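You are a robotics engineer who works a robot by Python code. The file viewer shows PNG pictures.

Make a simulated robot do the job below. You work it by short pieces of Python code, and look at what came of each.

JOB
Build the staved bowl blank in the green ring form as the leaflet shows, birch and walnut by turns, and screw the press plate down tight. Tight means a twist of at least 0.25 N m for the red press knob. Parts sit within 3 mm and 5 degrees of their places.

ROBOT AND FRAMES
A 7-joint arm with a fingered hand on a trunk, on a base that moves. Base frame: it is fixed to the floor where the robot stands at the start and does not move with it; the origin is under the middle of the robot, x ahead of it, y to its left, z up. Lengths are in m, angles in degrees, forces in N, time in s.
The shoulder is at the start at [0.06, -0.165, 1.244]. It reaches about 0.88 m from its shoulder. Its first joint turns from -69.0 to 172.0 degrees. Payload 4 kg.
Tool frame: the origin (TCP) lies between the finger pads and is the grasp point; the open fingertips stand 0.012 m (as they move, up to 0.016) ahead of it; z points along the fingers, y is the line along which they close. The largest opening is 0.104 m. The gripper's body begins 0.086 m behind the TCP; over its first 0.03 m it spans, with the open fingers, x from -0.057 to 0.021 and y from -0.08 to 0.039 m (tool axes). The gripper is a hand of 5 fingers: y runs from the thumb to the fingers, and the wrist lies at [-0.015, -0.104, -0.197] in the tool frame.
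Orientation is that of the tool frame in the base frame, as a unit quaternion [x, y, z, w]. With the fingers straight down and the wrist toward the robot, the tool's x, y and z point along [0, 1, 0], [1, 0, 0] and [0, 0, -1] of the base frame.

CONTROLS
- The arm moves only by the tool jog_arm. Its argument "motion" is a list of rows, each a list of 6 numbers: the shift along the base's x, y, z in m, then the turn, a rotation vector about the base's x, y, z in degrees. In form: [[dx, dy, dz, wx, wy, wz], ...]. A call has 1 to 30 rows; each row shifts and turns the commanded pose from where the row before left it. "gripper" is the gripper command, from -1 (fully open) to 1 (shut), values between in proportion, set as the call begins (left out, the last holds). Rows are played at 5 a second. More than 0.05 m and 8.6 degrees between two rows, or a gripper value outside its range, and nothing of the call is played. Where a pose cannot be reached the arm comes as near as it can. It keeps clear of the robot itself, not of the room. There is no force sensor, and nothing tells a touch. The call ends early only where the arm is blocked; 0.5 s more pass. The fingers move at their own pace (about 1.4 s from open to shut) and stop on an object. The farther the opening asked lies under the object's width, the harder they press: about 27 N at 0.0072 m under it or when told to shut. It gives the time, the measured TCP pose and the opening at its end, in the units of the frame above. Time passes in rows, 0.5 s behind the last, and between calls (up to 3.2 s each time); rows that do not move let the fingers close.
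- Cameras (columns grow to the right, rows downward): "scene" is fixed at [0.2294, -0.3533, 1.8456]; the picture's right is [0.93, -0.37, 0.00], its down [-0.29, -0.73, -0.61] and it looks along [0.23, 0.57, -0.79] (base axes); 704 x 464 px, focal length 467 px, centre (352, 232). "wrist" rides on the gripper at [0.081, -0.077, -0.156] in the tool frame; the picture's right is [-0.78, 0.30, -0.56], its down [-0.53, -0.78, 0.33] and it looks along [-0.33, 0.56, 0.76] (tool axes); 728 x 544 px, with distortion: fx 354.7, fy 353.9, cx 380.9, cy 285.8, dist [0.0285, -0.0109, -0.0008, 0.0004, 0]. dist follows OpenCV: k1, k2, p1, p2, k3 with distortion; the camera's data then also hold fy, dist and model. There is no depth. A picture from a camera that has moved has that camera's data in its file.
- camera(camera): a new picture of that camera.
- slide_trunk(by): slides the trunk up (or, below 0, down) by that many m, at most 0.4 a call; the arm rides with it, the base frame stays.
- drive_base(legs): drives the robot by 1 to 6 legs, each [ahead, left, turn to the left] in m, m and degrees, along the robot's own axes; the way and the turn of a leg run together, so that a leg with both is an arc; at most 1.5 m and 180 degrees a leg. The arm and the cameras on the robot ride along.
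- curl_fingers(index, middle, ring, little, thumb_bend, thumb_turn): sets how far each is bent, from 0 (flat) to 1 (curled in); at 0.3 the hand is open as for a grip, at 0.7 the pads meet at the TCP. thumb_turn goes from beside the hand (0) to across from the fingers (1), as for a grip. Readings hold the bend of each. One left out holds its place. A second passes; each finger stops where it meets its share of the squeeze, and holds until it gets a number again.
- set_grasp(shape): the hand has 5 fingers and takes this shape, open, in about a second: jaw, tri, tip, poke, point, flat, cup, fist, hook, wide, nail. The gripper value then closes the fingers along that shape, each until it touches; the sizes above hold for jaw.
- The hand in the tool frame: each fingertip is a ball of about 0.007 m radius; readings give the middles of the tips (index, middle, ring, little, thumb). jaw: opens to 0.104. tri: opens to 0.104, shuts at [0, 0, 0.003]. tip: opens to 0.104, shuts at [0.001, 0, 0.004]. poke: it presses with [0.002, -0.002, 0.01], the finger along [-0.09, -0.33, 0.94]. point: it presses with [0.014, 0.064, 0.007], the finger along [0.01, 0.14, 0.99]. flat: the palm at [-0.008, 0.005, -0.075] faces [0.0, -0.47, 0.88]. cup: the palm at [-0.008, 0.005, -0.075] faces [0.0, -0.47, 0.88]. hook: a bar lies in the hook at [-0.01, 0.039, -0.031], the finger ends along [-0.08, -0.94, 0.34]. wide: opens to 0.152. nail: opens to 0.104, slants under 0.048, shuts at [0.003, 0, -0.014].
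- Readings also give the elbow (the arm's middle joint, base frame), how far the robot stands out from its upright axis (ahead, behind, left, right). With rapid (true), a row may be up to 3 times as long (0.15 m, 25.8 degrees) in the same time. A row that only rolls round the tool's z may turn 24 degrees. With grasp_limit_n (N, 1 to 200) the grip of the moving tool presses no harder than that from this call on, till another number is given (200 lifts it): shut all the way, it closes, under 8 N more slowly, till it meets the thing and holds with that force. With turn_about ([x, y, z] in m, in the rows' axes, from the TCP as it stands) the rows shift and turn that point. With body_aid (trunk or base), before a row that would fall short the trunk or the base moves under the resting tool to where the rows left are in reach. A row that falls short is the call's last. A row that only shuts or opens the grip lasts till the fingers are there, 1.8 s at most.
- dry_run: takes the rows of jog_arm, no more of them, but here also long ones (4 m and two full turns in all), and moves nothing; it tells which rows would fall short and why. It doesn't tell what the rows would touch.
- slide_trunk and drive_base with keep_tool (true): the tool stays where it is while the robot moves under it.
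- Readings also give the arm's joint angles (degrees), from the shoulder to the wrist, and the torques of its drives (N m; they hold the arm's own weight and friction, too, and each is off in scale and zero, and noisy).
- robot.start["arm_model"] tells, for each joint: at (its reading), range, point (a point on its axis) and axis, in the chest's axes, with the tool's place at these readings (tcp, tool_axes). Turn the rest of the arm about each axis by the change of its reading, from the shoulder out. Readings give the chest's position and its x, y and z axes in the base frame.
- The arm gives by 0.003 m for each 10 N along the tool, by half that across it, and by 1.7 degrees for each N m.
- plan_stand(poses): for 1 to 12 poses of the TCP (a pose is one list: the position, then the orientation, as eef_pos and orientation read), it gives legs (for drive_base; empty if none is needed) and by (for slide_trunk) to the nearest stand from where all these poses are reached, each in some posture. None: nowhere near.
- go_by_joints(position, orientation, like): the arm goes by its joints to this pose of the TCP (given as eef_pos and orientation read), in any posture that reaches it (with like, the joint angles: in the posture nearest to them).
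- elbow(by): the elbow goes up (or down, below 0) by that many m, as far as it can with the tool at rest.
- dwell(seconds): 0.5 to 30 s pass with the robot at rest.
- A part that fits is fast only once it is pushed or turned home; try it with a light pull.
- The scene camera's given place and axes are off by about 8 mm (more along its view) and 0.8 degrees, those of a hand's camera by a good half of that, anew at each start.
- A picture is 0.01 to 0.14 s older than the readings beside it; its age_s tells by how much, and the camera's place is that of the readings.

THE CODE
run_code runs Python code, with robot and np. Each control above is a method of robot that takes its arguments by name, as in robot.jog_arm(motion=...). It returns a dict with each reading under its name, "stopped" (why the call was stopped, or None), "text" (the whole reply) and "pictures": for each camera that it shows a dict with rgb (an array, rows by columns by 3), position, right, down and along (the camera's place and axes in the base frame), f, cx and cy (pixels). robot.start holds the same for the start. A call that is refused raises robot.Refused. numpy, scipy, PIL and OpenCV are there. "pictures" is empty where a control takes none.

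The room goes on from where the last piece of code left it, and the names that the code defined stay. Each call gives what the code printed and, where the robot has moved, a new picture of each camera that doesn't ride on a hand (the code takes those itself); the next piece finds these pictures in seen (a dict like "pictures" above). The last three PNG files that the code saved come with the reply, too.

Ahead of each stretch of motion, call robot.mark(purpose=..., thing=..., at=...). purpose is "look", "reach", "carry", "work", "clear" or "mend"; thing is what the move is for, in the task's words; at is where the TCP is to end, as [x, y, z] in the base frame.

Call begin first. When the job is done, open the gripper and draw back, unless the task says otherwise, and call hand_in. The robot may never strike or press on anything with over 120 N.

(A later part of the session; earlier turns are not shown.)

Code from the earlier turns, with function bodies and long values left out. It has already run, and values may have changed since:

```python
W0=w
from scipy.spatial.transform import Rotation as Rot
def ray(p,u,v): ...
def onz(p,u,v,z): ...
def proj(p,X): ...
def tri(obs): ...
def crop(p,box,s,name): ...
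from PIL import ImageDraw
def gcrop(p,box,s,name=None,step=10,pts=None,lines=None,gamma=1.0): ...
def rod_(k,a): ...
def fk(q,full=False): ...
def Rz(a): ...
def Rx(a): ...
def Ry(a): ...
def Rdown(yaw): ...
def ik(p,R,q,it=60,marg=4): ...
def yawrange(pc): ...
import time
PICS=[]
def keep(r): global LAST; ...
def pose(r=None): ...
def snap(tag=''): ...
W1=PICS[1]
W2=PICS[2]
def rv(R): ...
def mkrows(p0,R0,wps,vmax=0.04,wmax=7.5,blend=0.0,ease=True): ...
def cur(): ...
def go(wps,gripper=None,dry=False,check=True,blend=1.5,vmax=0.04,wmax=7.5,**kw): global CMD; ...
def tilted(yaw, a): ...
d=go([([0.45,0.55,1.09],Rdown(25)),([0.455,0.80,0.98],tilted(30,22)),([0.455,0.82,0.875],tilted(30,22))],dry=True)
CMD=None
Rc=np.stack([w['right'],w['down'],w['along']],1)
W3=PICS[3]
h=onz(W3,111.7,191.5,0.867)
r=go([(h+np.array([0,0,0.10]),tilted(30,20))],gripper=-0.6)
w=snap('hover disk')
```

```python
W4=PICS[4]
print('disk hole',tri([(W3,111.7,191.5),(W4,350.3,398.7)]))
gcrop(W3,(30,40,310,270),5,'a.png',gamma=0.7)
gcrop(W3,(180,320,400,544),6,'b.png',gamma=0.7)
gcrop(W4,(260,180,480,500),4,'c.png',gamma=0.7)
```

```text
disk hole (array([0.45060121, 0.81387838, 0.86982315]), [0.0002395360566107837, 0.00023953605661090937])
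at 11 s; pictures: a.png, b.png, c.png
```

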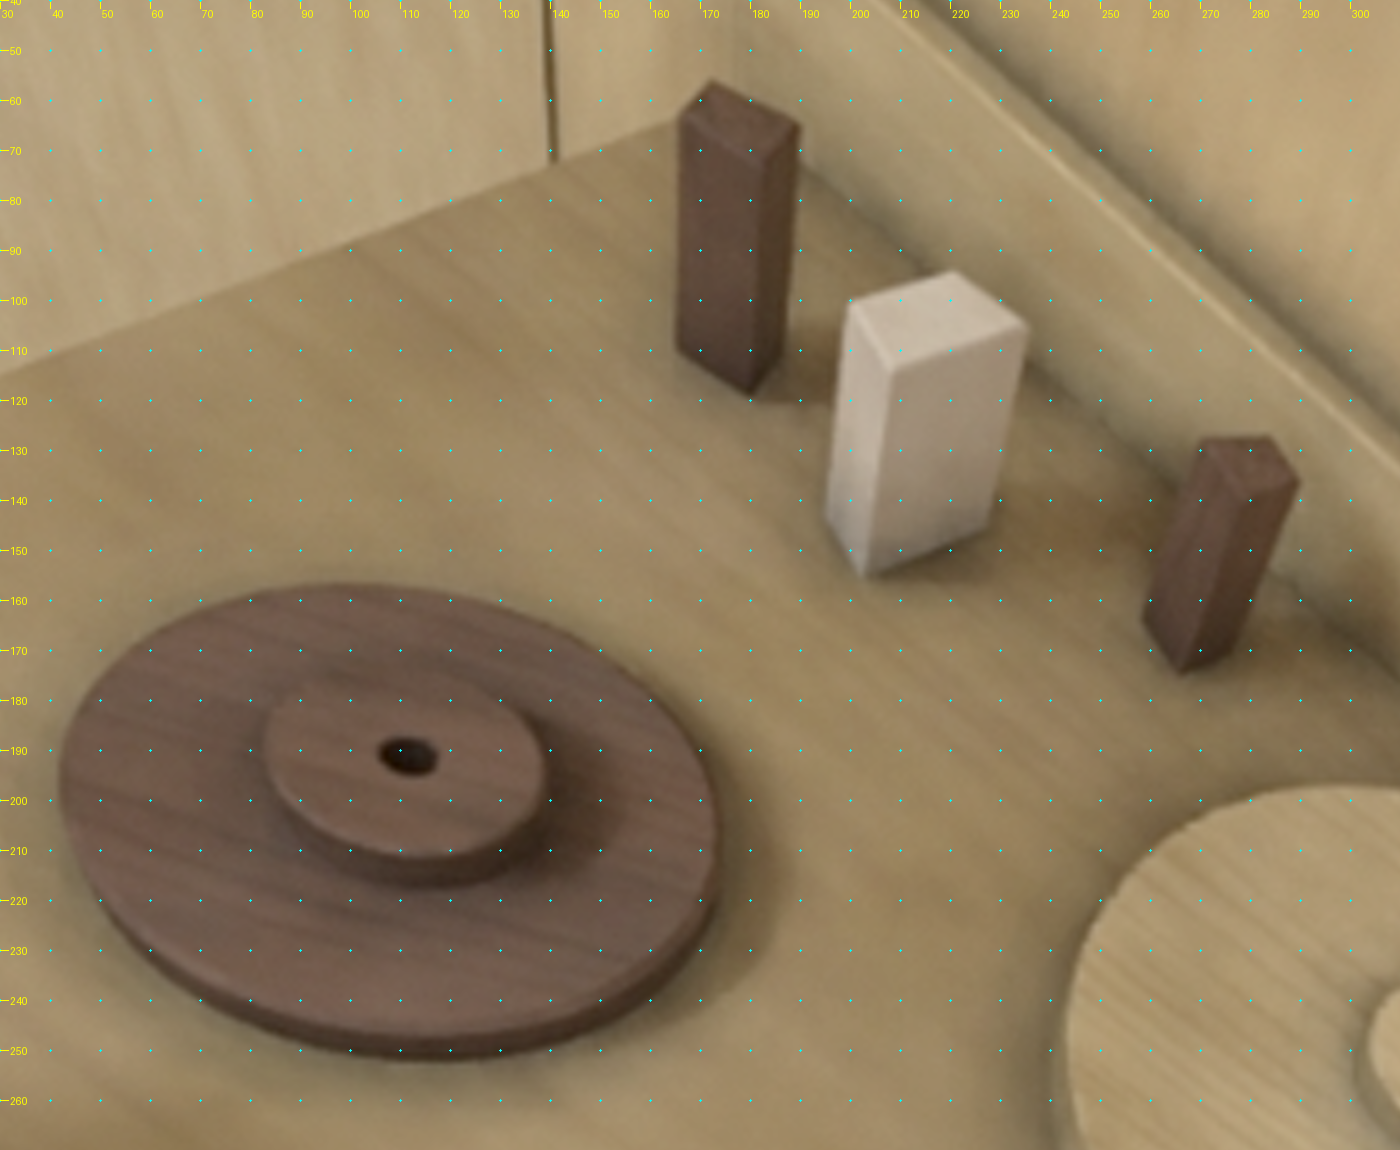

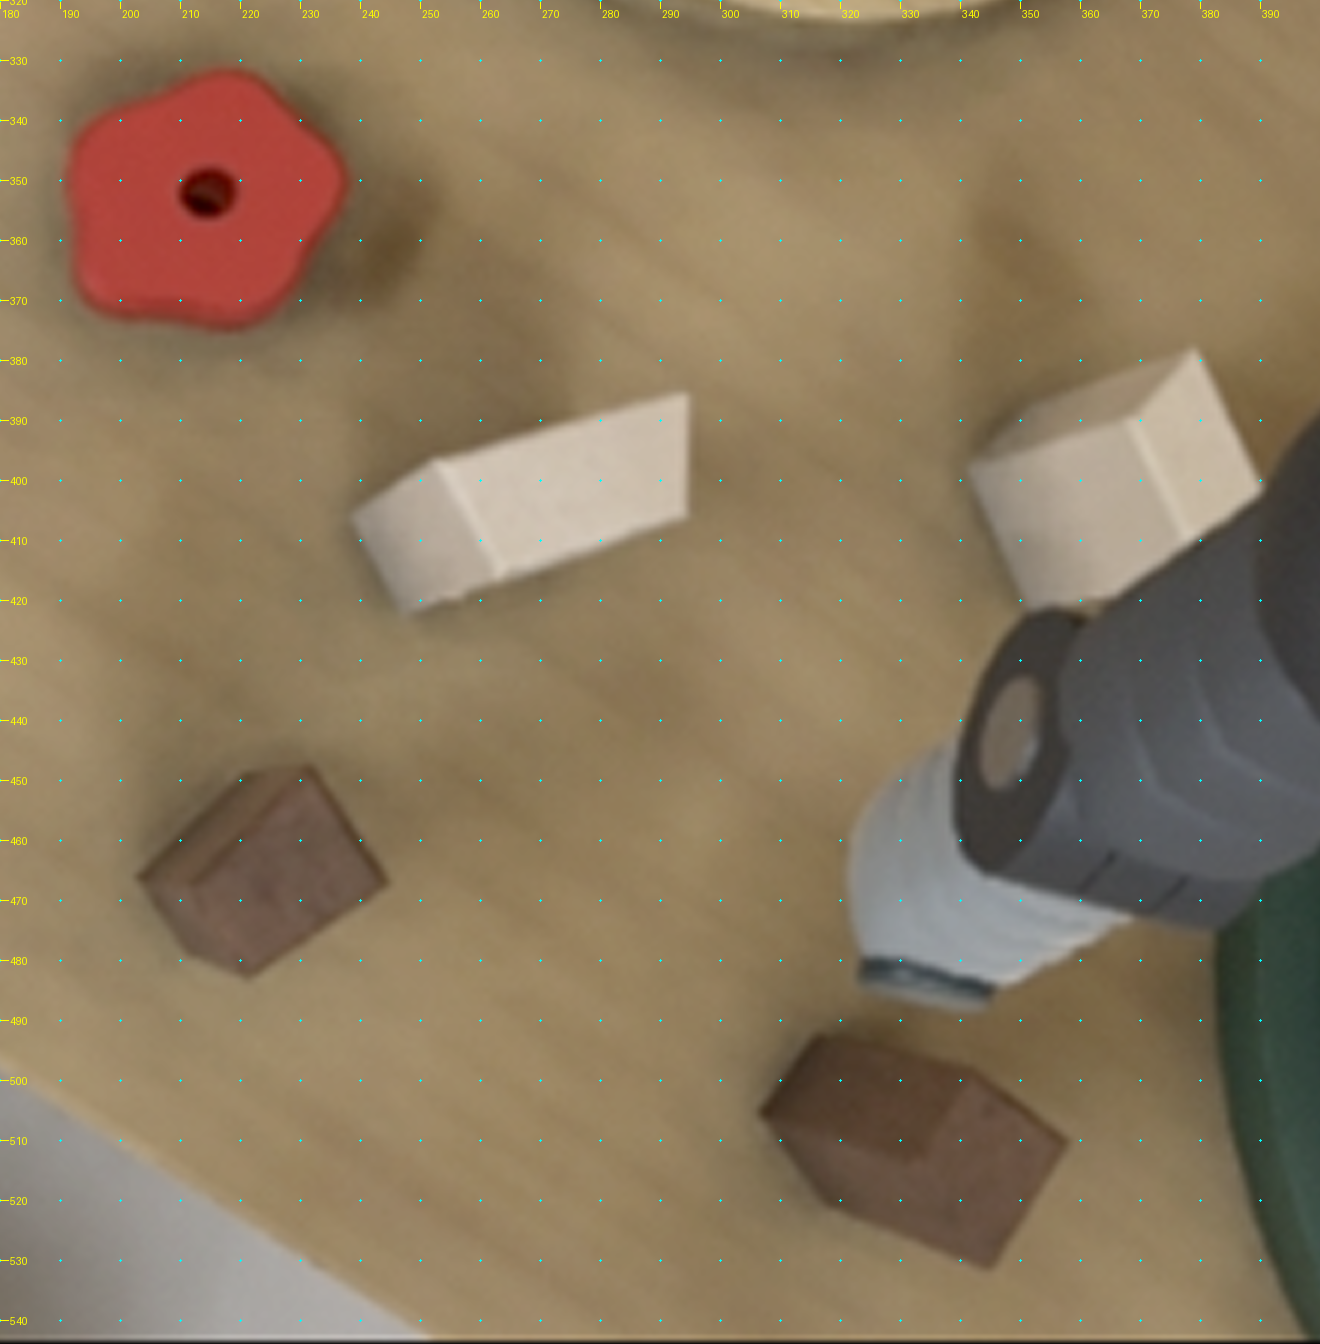

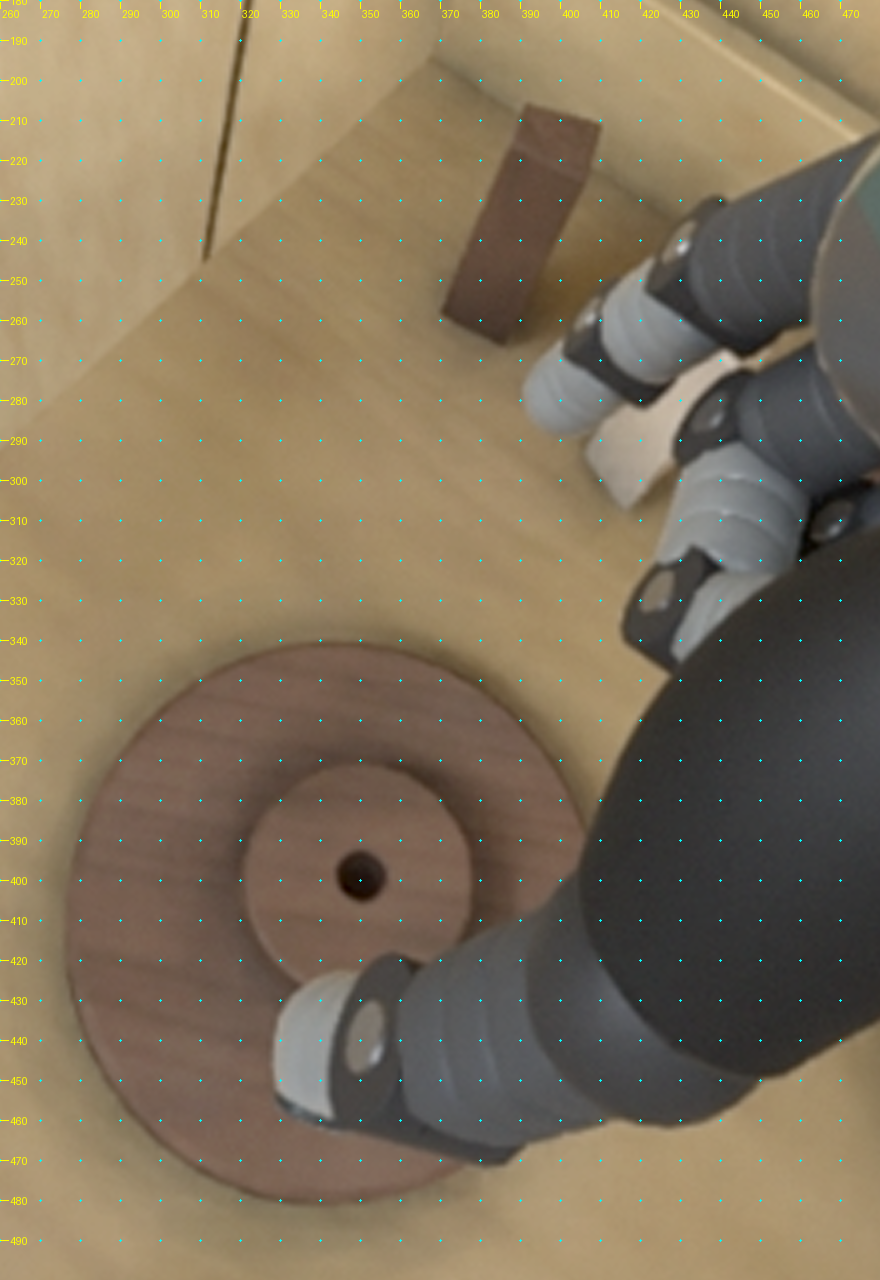

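```python
src=r'''
import numpy as np, cv2
from scipy.spatial.transform import Rotation as Rot
from scipy.ndimage import map_coordinates, gaussian_filter
PAR={};MU={};SIG={};OBJ={}
def setp(n,v,sig,mu=None):
    PAR[n]=np.array(v,float).ravel().copy(); MU[n]=PAR[n].copy() if mu is None else np.array(mu,float).ravel().copy(); SIG[n]=np.ones(len(PAR[n]))*np.array(sig,float)
def rvm(v):
    a=np.linalg.norm(v)
    return np.eye(3) if a<1e-12 else rod_(np.array(v)/a,a)
def cam(i):
    w=PICS[i]; n='c%d'%i
    if n not in PAR: setp(n,np.zeros(6),[7e-4]*3+[0.002]*3)
    R=np.stack([w['right'],w['down'],w['along']],1); U,_,V=np.linalg.svd(R); R=U@V
    he=PAR['he']; c=PAR[n]
    p=w['position']+R@he[:3]+c[:3]; R=rvm(c[3:])@R@rvm(he[3:])
    d={k:w[k] for k in('f','fy','cx','cy','dist','rgb')}
    d.update(position=p,right=R[:,0],down=R[:,1],along=R[:,2],R=R); return d
# nominal mount (tool axes)
MP=np.array([0.0824,-0.0784,-0.1536]); MR=np.array([[-0.7757,0.2952,-0.5578],[-0.5348,-0.777,0.3323],[-0.3353,0.5562,0.7604]]).T
U,_,V=np.linalg.svd(MR); MR=U@V
def toolof(i):
    c=cam(i); he=PAR['he']; Rn=c['R']@rvm(he[3:]).T; pn=c['position']-Rn@he[:3]
    Rt=Rn@MR.T; return pn-Rt@MP,Rt
def camtool():
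    he=PAR['he']; R=MR@rvm(he[3:]); w=PICS[0]
    d={k:w[k] for k in('f','fy','cx','cy','dist')}; d.update(position=MP+MR@he[:3],right=R[:,0],down=R[:,1],along=R[:,2],R=R); return d
def handmask(i):
    w=PICS[i]
    if 'mask' in w: return w['mask']
    m=np.zeros((544,728),np.uint8)
    cv2.fillPoly(m,[np.int32([(460,240),(478,207),(522,203),(728,315),(728,544),(588,544),(523,412),(445,452),(402,405),(408,365),(413,335),(425,278),(460,262)])],1)
    ft=np.array(w['rd']['fingertips']); uv=proj(camtool(),ft)
    def caps(a,b,ra,rb):
        for s in np.linspace(0,1,25): cv2.circle(m,tuple(int(x) for x in np.array(a)*(1-s)+np.array(b)*s),int(ra*(1-s)+rb*s),1,-1)
    mid=(np.array([470,235])+uv[0])/2+np.array([-7,-7])
    caps((470,235),mid,27,24);caps(mid,uv[0],24,16)
    for k in (1,2,3): caps((470,280),uv[k],25,17)
    mid=np.array([375,440])*0.55+uv[4]*0.45+np.array([5,8])
    caps((430,418),mid,42,32);caps(mid,uv[4],32,19)
    w['mask']=m; return m
def prep(i):
    w=PICS[i]
    if 'sm' not in w:
        a=w['rgb'].astype(float)
        w['sm']=np.stack([gaussian_filter(a[...,k],0.6) for k in range(3)])
    return w['sm']
def measure(i,uv,tn,rad,thr=1.5,sgn=None):
    sm=prep(i); nr=np.stack([tn[:,1],-tn[:,0]],1); ds=0.25
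    s=np.arange(-rad-1,rad+1+1e-6,ds); prof=0
    for t in (-1.5,-0.75,0,0.75,1.5):
        q=uv[:,None,:]+s[None,:,None]*nr[:,None,:]+t*tn[:,None,:]
        prof=prof+np.stack([map_coordinates(sm[k],[q[...,1],q[...,0]],order=1,mode='nearest') for k in range(3)],-1)/5
    g3=(prof[:,4:]-prof[:,:-4])/(4*ds); ss=s[2:-2]
    g=np.linalg.norm(g3,axis=-1)/np.sqrt(3)
    pk=np.zeros_like(g,bool); pk[:,1:-1]=(g[:,1:-1]>=g[:,:-2])&(g[:,1:-1]>g[:,2:])
    sc=np.sqrt(g)*np.exp(-0.5*(ss/(rad*0.8))**2)[None]*pk
    j=np.clip(sc.argmax(1),2,len(ss)-3); ar=np.arange(len(uv))
    a,b,c=g[ar,j-2],g[ar,j],g[ar,j+2]; den=a-2*b+c
    off=np.where(den<-1e-6,0.5*(a-c)/np.where(den<-1e-6,den,-1),0).clip(-1,1)*2*ds
    ok=(sc.max(1)>0)&(b>thr)
    return uv+(ss[j]+off)[:,None]*nr,nr,ok,b
class Obj:
    active=None
    def on(s,i): return s.active is None or s.active(i)
    def hit(s,i,o,X): return np.zeros(len(X),bool)
class Circles(Obj):
    """spec(): list of (r,z,mode); frame(i): origin,R. modes: all, near, far, inner-far ..."""
    def __init__(s,frame,spec,deps,n=60): s.frame=frame;s.spec=spec;s.deps=deps;s.n=n
    def pts(s,i):
        o,R=s.frame(i); P=[];T=[]
        for r,z,mode,n in s.spec():
            a=np.arange(n)*2*np.pi/n
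            P.append(np.stack([r*np.cos(a),r*np.sin(a),z+0*a],1));T.append(np.stack([-np.sin(a),np.cos(a),0*a],1))
        return np.vstack(P)@R.T+o,np.vstack(T)@R.T
    def vis(s,i,cp):
        o,R=s.frame(i); c=R.T@(cp-o); V=[]
        for r,z,mode,n in s.spec():
            a=np.arange(n)*2*np.pi/n; d=c-np.stack([r*np.cos(a),r*np.sin(a),z+0*a],1); d/=np.linalg.norm(d,axis=1)[:,None]
            f=d[:,0]*np.cos(a)+d[:,1]*np.sin(a)
            V.append({'all':f<9,'near':f>0.15,'far':f<-0.15,'notnear':f<0.0,'notfar':f>-0.03}[mode])
        return np.concatenate(V)
    solids=None
    def hit(s,i,cp,X):
        if s.solids is None: return np.zeros(len(X),bool)
        o,R=s.frame(i); c=R.T@(cp-o); Y=(X-o)@R; H=np.zeros(len(X),bool)
        for r0,r1,z0,z1 in s.solids():
            for z in np.linspace(z0,z1,max(4,int((z1-z0)/0.004))):
                t=(z-Y[:,2])/(c[2]-Y[:,2]); q=Y+t[:,None]*(c-Y); rr=np.hypot(q[:,0],q[:,1])
                H|=(z>Y[:,2]+0.002)&(rr>r0)&(rr<r1)
        return H
def stavecorners(kind):
    wi,wo,th=PAR[kind+'d']; return np.array([[-th/2,-wi/2],[th/2,-wo/2],[th/2,wo/2],[-th/2,wi/2]])
class Stave(Obj):
    # local x = outward (narrow face to wide face), origin bottom middle
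    def __init__(s,kind,frame,deps): s.kind=kind;s.frame=frame;s.deps=deps+[kind+'d','sh']
    def verts(s,i):
        o,R=s.frame(i); C=stavecorners(s.kind); h=PAR['sh'][0]
        return np.vstack([np.c_[C,np.zeros(4)],np.c_[C,np.ones(4)*h]])@R.T+o
    E=[(k,(k+1)%4,k,4,6) for k in range(4)]+[(4+k,4+(k+1)%4,k,5,6) for k in range(4)]+[(k,k+4,k,(k-1)%4,14) for k in range(4)]
    def pts(s,i):
        V=s.verts(i);P=[];T=[]
        for a,b,f1,f2,n in s.E:
            t=np.linspace(0.2,0.8,n) if n<10 else np.linspace(0.07,0.93,n)
            P.append(V[a]+t[:,None]*(V[b]-V[a])); T.append(np.repeat([(V[b]-V[a])/np.linalg.norm(V[b]-V[a])],n,0))
        return np.vstack(P),np.vstack(T)
    def faces(s,i):
        V=s.verts(i); up=(V[4]-V[0])/np.linalg.norm(V[4]-V[0]); N=[np.cross(V[(k+1)%4]-V[k],up) for k in range(4)]+[-up,up]
        N=np.array([n/np.linalg.norm(n) for n in N]); return N,np.array([V[0],V[1],V[2],V[3],V[0],V[4]])
    def vis(s,i,cp):
        N,Q=s.faces(i); d=cp-Q; f=(N*d).sum(1)/np.linalg.norm(d,axis=1); out=[]
        for a,b,f1,f2,n in s.E:
            v=max(f[f1],f[f2])>0.0 and not(min(f[f1],f[f2])>0 and min(f[f1],f[f2])<0.08)
            out+= [v]*n
        return np.array(out)
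    def hit(s,i,cp,X):
        N,Q=s.faces(i); D=cp-X; num=((Q*N).sum(1)+0.0008)[None]-X@N.T; den=D@N.T
        with np.errstate(divide='ignore',invalid='ignore'): t=num/den
        lo=np.where(den<0,t,-np.inf).max(1); hi=np.where(den>0,t,np.inf).min(1)
        return (hi>lo)&(hi*np.linalg.norm(D,axis=1)>0.005)
def collect(i,names,rad,thr=1.5):
    c=cam(i); m=handmask(i); out=[]
    for n in names:
        ob=OBJ[n]
        if not ob.on(i): continue
        P,T=ob.pts(i); v=ob.vis(i,c['position'])&((P-c['position'])@c['along']>0.05)
        Pc=(P-c['position'])@c['R']; v&=np.hypot(Pc[:,0],Pc[:,1])<1.45*Pc[:,2]
        if v.sum()==0: continue
        uv=proj(c,P); v&=(uv[:,0]>5)&(uv[:,0]<722)&(uv[:,1]>5)&(uv[:,1]<538)
        if v.sum()==0: continue
        iu=np.clip(np.nan_to_num(uv),0,[727,543]).astype(int); v&=m[iu[:,1],iu[:,0]]==0
        for n2,o2 in OBJ.items():
            if o2.on(i) and (n2!=n or isinstance(ob,Circles)): v&=~o2.hit(i,c['position'],P)
        idx=np.where(v)[0]
        if len(idx)<3: continue
        tn=proj(c,P[idx]+1e-4*T[idx])-uv[idx]; tn/=np.linalg.norm(tn,axis=1)[:,None]
        q,nr,ok,g=measure(i,uv[idx],tn,rad,thr)
        if ok.sum()>=3: out.append(dict(i=i,n=n,idx=idx[ok],uv=q[ok],nr=nr[ok],w=np.minimum(1,np.sqrt(g[ok]/6))/0.6,nv=len(idx)))
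    return out
def resid(b):
    if 'fn' in b: return b['fn']()
    P,_=OBJ[b['n']].pts(b['i']); return ((proj(cam(b['i']),P[b['idx']])-b['uv'])*b['nr']).sum(1)*b['w']
def bdeps(b): return b['deps'] if 'fn' in b else OBJ[b['n']].deps+['he','c%d'%b['i']]
def solve(B,free,it=3,cs=1.0):
    for b in B:
        if 'i' in b: cam(b['i'])
    off={};k=0
    for n in free: off[n]=k;k+=len(PAR[n])
    for _ in range(it):
        H=np.zeros((k,k));g=np.zeros(k)
        for b in B:
            ds=[n for n in dict.fromkeys(bdeps(b)) if n in off]
            if not ds: continue
            r=resid(b);J=[];ix=[]
            for n in ds:
                for j in range(len(PAR[n])):
                    e=max(1e-7,min(SIG[n][j]*1e-3,1e-4)); PAR[n][j]+=e; J.append((resid(b)-r)/e); PAR[n][j]-=e; ix.append(off[n]+j)
            J=np.array(J).T; w=1/(1+(r/b.get('cs',cs))**2); H[np.ix_(ix,ix)]+=J.T@(J*w[:,None]); g[ix]+=J.T@(r*w)
        for n in free:
            sl=slice(off[n],off[n]+len(PAR[n])); H[sl,sl]+=np.diag(1/SIG[n]**2); g[sl]+=(PAR[n]-MU[n])/SIG[n]**2
        d=-np.linalg.solve(H,g)
        for n in free: PAR[n]+=d[off[n]:off[n]+len(PAR[n])]
    C=np.sqrt(np.diag(np.linalg.inv(H))); return {n:C[off[n]:off[n]+len(PAR[n])] for n in free}
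def fit(pics,names,free,rads=(5,3,2,1.5),extra=[],verbose=False):
    for rad in rads:
        B=[b for i in pics for b in collect(i,names,rad)]
        sd=solve(B+extra,free,3,cs=max(0.8,rad/2))
    if verbose:
        for b in B:
            r=resid(b)/b['w']; print(b['i'],b['n'],len(r),'/',b['nv'],'med %.2f'%np.median(np.abs(r)),end=' | ')
        print()
    return sd,B
def show(i,box,s,name,names=None,B=None,gamma=0.7,extra=None,step=0):
    c=cam(i); im=gcrop(c,box,s,None,step=step,gamma=gamma); d=ImageDraw.Draw(im)
    for n in (names if names is not None else OBJ):
        ob=OBJ[n]
        if not ob.on(i): continue
        P,_=ob.pts(i); Pc=(P-c['position'])@c['R']; v=ob.vis(i,c['position'])&(np.hypot(Pc[:,0],Pc[:,1])<1.45*Pc[:,2])
        for n2,o2 in OBJ.items():
            if o2.on(i) and (n2!=n or isinstance(ob,Circles)): v&=~o2.hit(i,c['position'],P)
        if v.sum()==0: continue
        for q in proj(c,P[v]):
            X,Y=(q[0]-box[0])*s,(q[1]-box[1])*s; d.ellipse([X-1.2,Y-1.2,X+1.2,Y+1.2],fill=(255,0,255))
    if extra is not None:
        for q in proj(c,extra):
            X,Y=(q[0]-box[0])*s,(q[1]-box[1])*s; d.ellipse([X-1.5,Y-1.5,X+1.5,Y+1.5],fill=(0,255,255))
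    if name: im.save(name)
    return im
'''
open('lib.py','w').write(src); exec(src)
setp('he',np.zeros(6),[0.003]*3+[0.006]*3)
zt=0.846
b=onz(W3,202.7,155.5,zt); o,d=ray(W3,208,114.5); t=((b-o)[:2]@d[:2])/(d[:2]@d[:2]); print('h',(o+t*d)-b)
b=onz(W3,180.3,119,zt); o,d=ray(W3,182.7,72); t=((b-o)[:2]@d[:2])/(d[:2]@d[:2]); print('h',(o+t*d)-b)
def quad(w,uvs,z):
    P=np.array([onz(w,*q,z) for q in uvs]); print(P.mean(0).round(4),[round(float(np.linalg.norm(P[k]-P[(k+1)%4]))*1e3,1) for k in range(4)]); return P
quad(W3,[(252.5,396.3),(294.7,385.3),(294.5,406),(263,416.5)],zt+0.07)
quad(W3,[(211.5,467.5),(231.5,448.5),(244.7,467),(221,483)],zt+0.07)
quad(W3,[(342,498),(358,510),(345,531.5),(332,513)],zt+0.07)
quad(W3,[(199.3,100.5),(221,94),(235.5,105.5),(208,114.5)],zt+0.07)
for uv in [(152,346),(171,340),(318.5,340),(330,342),(135.5,355)]:
    for z in (0.857,0.876): print(uv,z,np.linalg.norm(onz(W2,*uv,z)[:2]-[0.568,0.3305]).round(4),end='; ')
```

```text
h [-0.00024813  0.00020768  0.06663623]
h [-0.0001832   0.00013113  0.06842778]
[0.4351 0.5556 0.916 ] [36.9, 17.8, 27.6, 19.0]
[0.3779 0.5426 0.916 ] [17.5, 17.7, 18.4, 13.5]
[0.4218 0.4467 0.916 ] [18.1, 18.4, 18.4, 13.3]
[0.582  0.8486 0.916 ] [28.7, 18.6, 37.3, 18.5]
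(152, 346) 0.857 0.0925; (152, 346) 0.876 0.0936; (171, 340) 0.857 0.0768; (171, 340) 0.876 0.0783; (318.5, 340) 0.857 0.0852; (318.5, 340) 0.876 0.0763; (330, 342) 0.857 0.1012; (330, 342) 0.876 0.0917; (135.5, 355) 0.857 0.1058; (135.5, 355) 0.876 0.1065;
at 11 s; pictures: none, as the robot has not moved
```

```python
setp('zt',[0.8465],0.01); setp('sh',[0.068],0.004); setp('bd',[0.028,0.0375,0.018],0.002); setp('wd',[0.0136,0.0183,0.018],0.002)
setp('form',[0.568,0.3305],0.01)
# r_in_top,r_out,h_top,r_flange,h_flange,r_wall,h_floor,h_rod
setp('fd',[0.0773,0.0927,0.030,0.106,0.011,0.075,0.011,0.128],0.004)
def fspec():
    f=PAR['fd']; return [(f[0],f[2],'all',90),(f[1],f[2],'all',90),(f[3],f[4],'notnear',70),(f[3],0,'near',70),(f[5],f[6],'far',60),(0.004,f[7],'notnear',12)]
OBJ['form']=Circles(lambda i:(np.r_[PAR['form'],PAR['zt']],np.eye(3)),fspec,['form','fd','zt'])
OBJ['form'].solids=lambda:[(PAR['fd'][0]+0.0005,PAR['fd'][1]+0.001,PAR['fd'][4],PAR['fd'][2]),(-1,0.006,0.012,PAR['fd'][7])]
setp('disk',[0.4506,0.8139],0.01); setp('dd',[0.0523,0.010,0.0212,0.0233,0.0045],0.004)
def dspec():
    f=PAR['dd']; return [(f[0],f[1],'notnear',60),(f[0],0,'near',60),(f[2],f[3],'all',40),(f[4],f[3],'all',14)]
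OBJ['disk']=Circles(lambda i:(np.r_[PAR['disk'],PAR['zt']],np.eye(3)),dspec,['disk','dd','zt'])
print([np.linalg.norm(onz(W3,*uv,0.867)[:2]-[0.5966,0.6563]).round(4) for uv in [(243.5,250),(378.5,268),(300,197),(320,323)]],[np.linalg.norm(onz(W3,*uv,0.878)[:2]-[0.5966,0.6563]).round(4) for uv in [(304,250),(338,254)]])
setp('plate',[0.5966,0.6563],0.01); setp('pd',[0.084,0.020,0.0212,0.0315,0.0045],0.004)
def pspec():
    f=PAR['pd']; return [(f[0],f[1],'all',90),(f[2],f[3],'all',40),(f[4],f[3],'all',14)]
OBJ['plate']=Circles(lambda i:(np.r_[PAR['plate'],PAR['zt']],np.eye(3)),pspec,['plate','pd','zt'])
def addstave(n,x,y,yaw):
    setp(n,[x,y,np.radians(yaw)],[0.01,0.01,0.5])
    OBJ[n]=Stave(n[0],lambda i,n=n:(np.r_[PAR[n][:2],PAR['zt']],rod_(np.array([0,0,1.]),PAR[n][2])),[n,'zt'])
def fromquad(n,w,uvs):
    P=np.array([onz(w,*q,PAR['zt'][0]+PAR['sh'][0]) for q in uvs])[:,:2]; c=P.mean(0); C=stavecorners(n[0]); best=[]
    for yaw in range(0,360,2):
        Q=C@Rz(yaw)[:2,:2].T+c; best.append((np.linalg.norm(P[:,None]-Q[None],axis=2).min(1).__pow__(2).sum(),yaw))
    e,yaw=min(best); addstave(n,*c,yaw); print(n,c.round(4),yaw,round(np.sqrt(e/4)*1e3,2))
fromquad('b3',W3,[(252.5,396.3),(294.7,385.3),(294.5,406),(263,416.5)])
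fromquad('w3',W3,[(211.5,467.5),(231.5,448.5),(244.7,467),(221,483)])
fromquad('w4',W3,[(342,498),(358,510),(345,531.5),(332,513)])
fromquad('b1',W3,[(199.3,100.5),(221,94),(235.5,105.5),(208,114.5)])
fromquad('w1',W3,[(165.8,63),(172.3,56),(190.3,65),(182.7,72)])
fromquad('w2',W3,[(270.3,127.5),(284,127),(290,136),(278.5,138.5)])
fromquad('b6',W2,[(313,219.5),(321.8,212.5),(337.2,237.3),(324.7,238.3)])
fromquad('b7',W2,[(374.5,255),(384,250.7),(393.2,275.5),(381.5,274.5)])
fromquad('b4',W2,[(65.5,231),(88,220.5),(111.5,257),(84,259)])
fromquad('b5',W2,[(209,124),(225.5,125),(225.5,151),(210,145)])
fromquad('w6',W0,[(145.5,225),(158,216),(175.5,228.5),(159.5,239)])
fromquad('w7',W0,[(197,246),(205,235),(222,243),(213,256)])
gcrop(W2,(40,100,250,300),6,'a.png',gamma=0.7)
gcrop(W2,(310,480,400,544),8,'b.png',gamma=0.6)
gcrop(W1,(200,60,340,200),8,'c.png',gamma=0.6)
```

```text
[np.float64(0.0896), np.float64(0.0854), np.float64(0.0837), np.float64(0.0907)] [np.float64(0.0233), np.float64(0.0211)]
b3 [0.4355 0.5555] 64 0.42
w3 [0.3781 0.5424] 356 0.31
w4 [0.4221 0.4461] 276 0.22
b1 [0.5831 0.8499] 276 0.33
w1 [0.5758 0.9056] 304 1.29
w2 [0.6313 0.7964] 174 0.98
b6 [0.716  0.3682] 344 0.44
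b7 [0.7467 0.2798] 330 0.54
b4 [0.5182 0.4862] 344 0.59
b5 [0.6938 0.5208] 316 1.12
w6 [ 0.5419 -0.0517] 258 0.56
w7 [ 0.5527 -0.0948] 272 0.75
at 11 s; pictures: a.png, b.png, c.png
```

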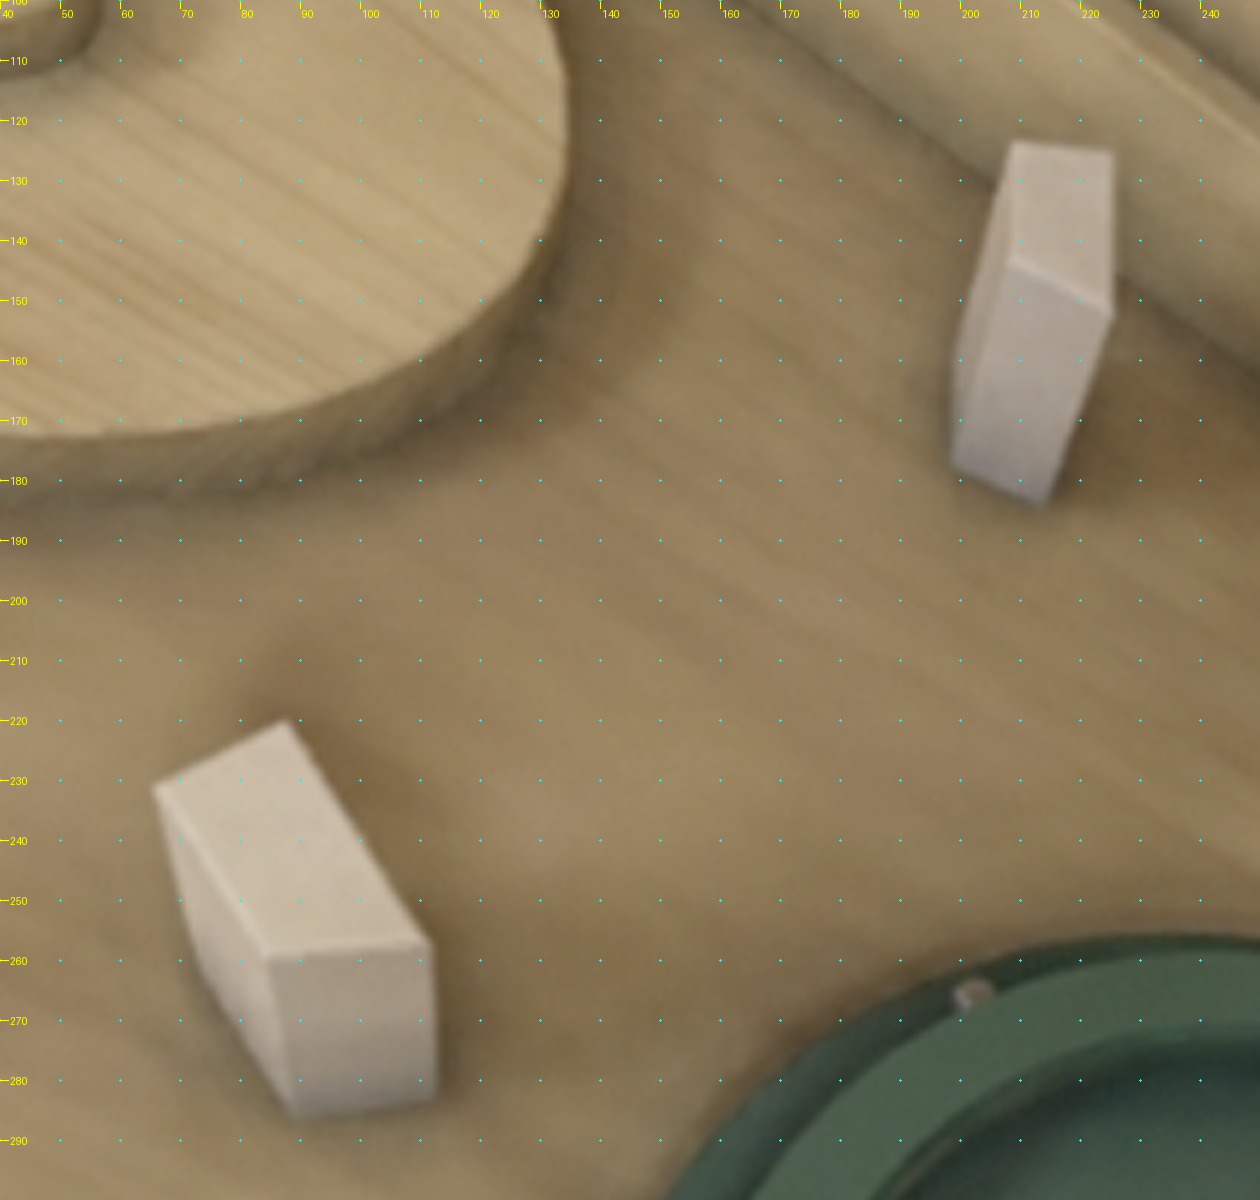

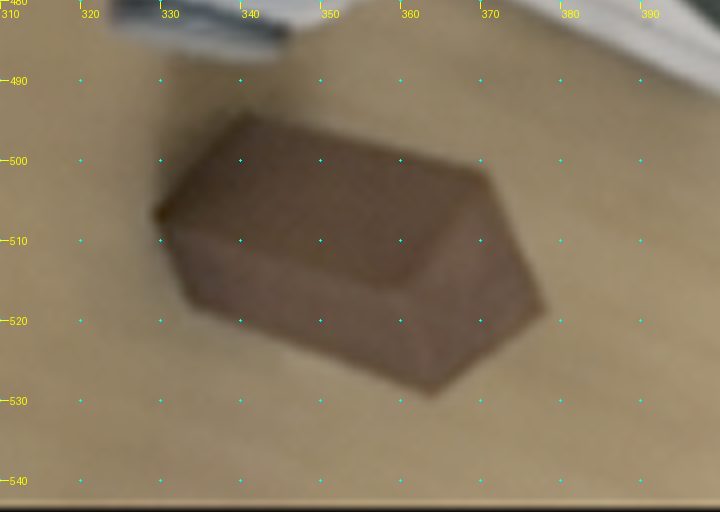

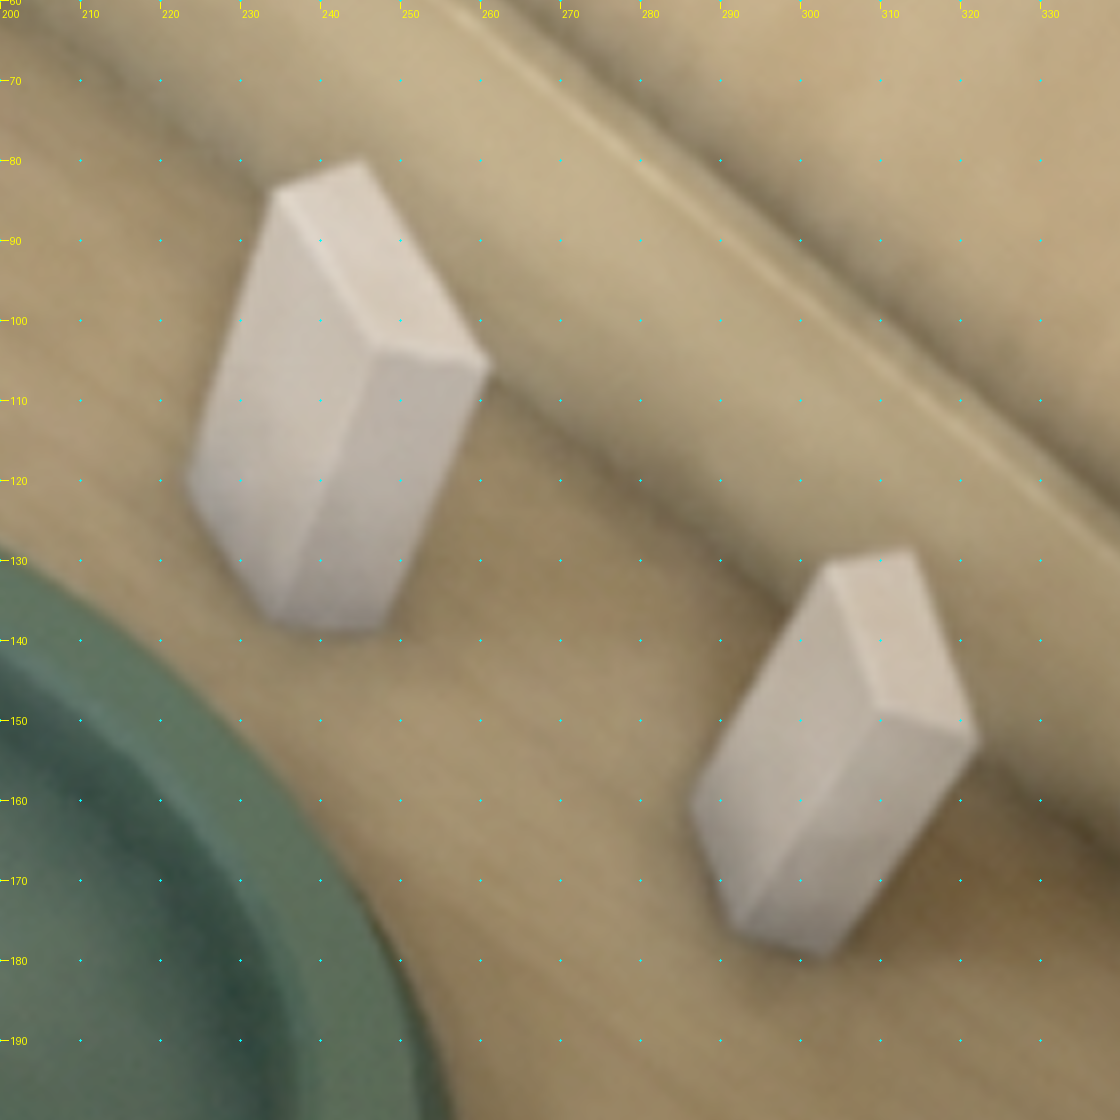

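```python
fromquad('w5',W2,[(360,516),(370.5,501.5),(378.3,519),(364,529.7)])
PAR['pd'][0]=0.087;MU['pd'][0]=0.087
ST=[n for n in OBJ if n[0] in 'bw' and n[1].isdigit()]
def ptobs(name,obs,sig=0.7):
    X,_=tri([(cam(i),u,v) for i,u,v in obs]); setp(name,X,1.0)
    return [dict(deps=[name,'he','c%d'%i],fn=(lambda i=i,u=u,v=v:(proj(cam(i),PAR[name])[0]-[u,v])/sig),cs=2) for i,u,v in obs]
EX=ptobs('p1',[(0,337,280.3),(1,489,448)])+ptobs('p2',[(1,101,254.3),(2,197.7,427.5)])+ptobs('p3',[(1,175.8,121.5),(2,284.8,312),(3,548.5,485)],1)+ptobs('p4',[(0,276.2,225),(2,530,528)])+ptobs('p5',[(2,380.3,325.5),(1,316,213)])+ptobs('p6',[(3,141,72.5),(4,311.3,245.5)],3)[:0]
PTS=['p1','p2','p3','p4','p5']
for i in range(5): cam(i)
t0=time.time()
free=['he','zt','form','fd','disk','dd','plate','pd','sh','bd','wd']+ST+['c%d'%i for i in range(5)]+PTS
sd,B=fit(range(5),list(OBJ),free,rads=(6,4,3,2,1.5),extra=EX,verbose=True)
print(time.time()-t0)
np.set_printoptions(suppress=True,linewidth=160)
for n in free: print(n,(PAR[n]*1e3).round(2),(sd[n]*1e3).round(2))
show(1,(0,0,364,380),3.5,'a.png');show(2,(0,20,480,540),2.7,'b.png');show(3,(20,40,560,544),2.7,'c.png')
```

```text
w5 [0.5013 0.1264] 336 0.92
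0 w6 78 / 78 med 0.11 | 0 w7 52 / 58 med 0.20 | 1 form 238 / 253 med 0.16 | 1 b6 78 / 78 med 0.10 | 1 b7 78 / 78 med 0.11 | 1 b4 14 / 14 med 0.08 | 1 b5 31 / 31 med 0.27 | 1 w5 58 / 58 med 0.14 | 2 form 248 / 269 med 0.16 | 2 plate 93 / 93 med 0.13 | 2 w4 45 / 46 med 0.20 | 2 b6 78 / 78 med 0.14 | 2 b7 69 / 70 med 0.18 | 2 b4 77 / 78 med 0.18 | 2 b5 77 / 78 med 0.19 | 2 w5 74 / 78 med 0.16 | 3 form 86 / 90 med 0.19 | 3 disk 108 / 109 med 0.26 | 3 plate 144 / 144 med 0.12 | 3 b3 58 / 58 med 0.13 | 3 w3 52 / 52 med 0.09 | 3 w4 73 / 78 med 0.09 | 3 b1 77 / 78 med 0.15 | 3 w1 78 / 78 med 0.17 | 3 w2 77 / 78 med 0.19 | 3 b4 60 / 62 med 0.12 | 3 b5 18 / 18 med 0.17 | 4 disk 71 / 71 med 0.20 | 4 plate 14 / 14 med 0.08 | 4 b1 5 / 5 med 0.17 | 4 w1 57 / 58 med 0.11 | 
6.143639802932739
he [ 1.47  1.95  0.36  0.84 -2.51 -4.41] [1.87 1.99 2.22 1.42 1.28 1.46]
zt [842.38] [3.03]
form [566.83 328.76] [1.97 1.79]
fd [ 77.25  91.88  36.05 105.17  15.39  76.33  13.81 128.83] [0.17 0.2  0.31 0.26 0.56 0.45 0.77 0.58]
disk [449.49 811.5 ] [1.93 1.76]
dd [53.24 11.49 21.59 26.31  4.58] [0.21 0.6  0.09 0.43 0.11]
plate [594.65 654.45] [2.02 1.75]
pd [87.61 19.56 21.58 34.51  4.12] [0.21 0.41 0.11 0.41 0.16]
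sh [67.12] [0.21]
bd [28.83 38.01 18.02] [0.17 0.2  0.09]
wd [14.46 19.32 18.58] [0.17 0.13 0.09]
b3 [ 437.64  553.42 1149.29] [1.86 1.64 7.44]
w3 [ 379.58  539.45 6216.77] [ 1.82  1.61 27.03]
w4 [ 424.77  441.7  4815.46] [1.84 1.65 9.44]
b1 [ 584.92  851.9  4834.28] [2.07 1.89 9.29]
w1 [ 576.16  907.41 5286.78] [ 2.08  1.96 10.47]
w2 [ 633.09  797.34 3066.24] [ 2.1   1.88 18.48]
b6 [ 719.42  366.35 6035.72] [2.14 1.89 9.83]
b7 [ 751.17  276.81 5770.94] [ 2.19  1.97 10.93]
b4 [ 517.92  485.05 6030.98] [1.92 1.69 4.83]
b5 [ 695.26  521.4  5496.95] [2.11 1.83 6.29]
w6 [ 541.56  -52.17 4525.47] [ 2.1   1.95 11.97]
w7 [ 552.08  -96.07 4810.  ] [ 2.12  1.99 19.57]
w5 [ 502.65  120.07 5896.9 ] [ 1.96  1.94 12.91]
c0 [-0.14  0.01 -0.21  0.27  0.34 -0.13] [0.66 0.7  0.65 1.73 1.65 1.98]
c1 [-0.23  0.65  0.47  0.32 -0.44 -0.67] [0.54 0.61 0.5  1.31 1.24 1.2 ]
c2 [-0.03 -0.64  0.66 -0.42 -0.79  0.48] [0.47 0.52 0.44 1.2  1.23 1.13]
c3 [ 0.96  0.2  -0.39 -0.35 -0.34  1.69] [0.48 0.51 0.44 1.15 1.24 1.13]
c4 [-0.64 -0.11 -0.51 -0.16  1.41 -0.44] [0.61 0.64 0.57 1.59 1.7  1.39]
p1 [ 645.53 -251.7   841.34] [3.32 2.96 4.31]
p2 [471.34 302.78 861.29] [1.96 1.82 3.63]
p3 [566.33 328.31 976.76] [2.07 1.84 2.98]
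p4 [ 637.65 -138.54  883.75] [2.48 2.25 3.17]
p5 [723.23 206.15 840.3 ] [3.39 2.17 4.56]
at 11 s; pictures: a.png, b.png, c.png
```

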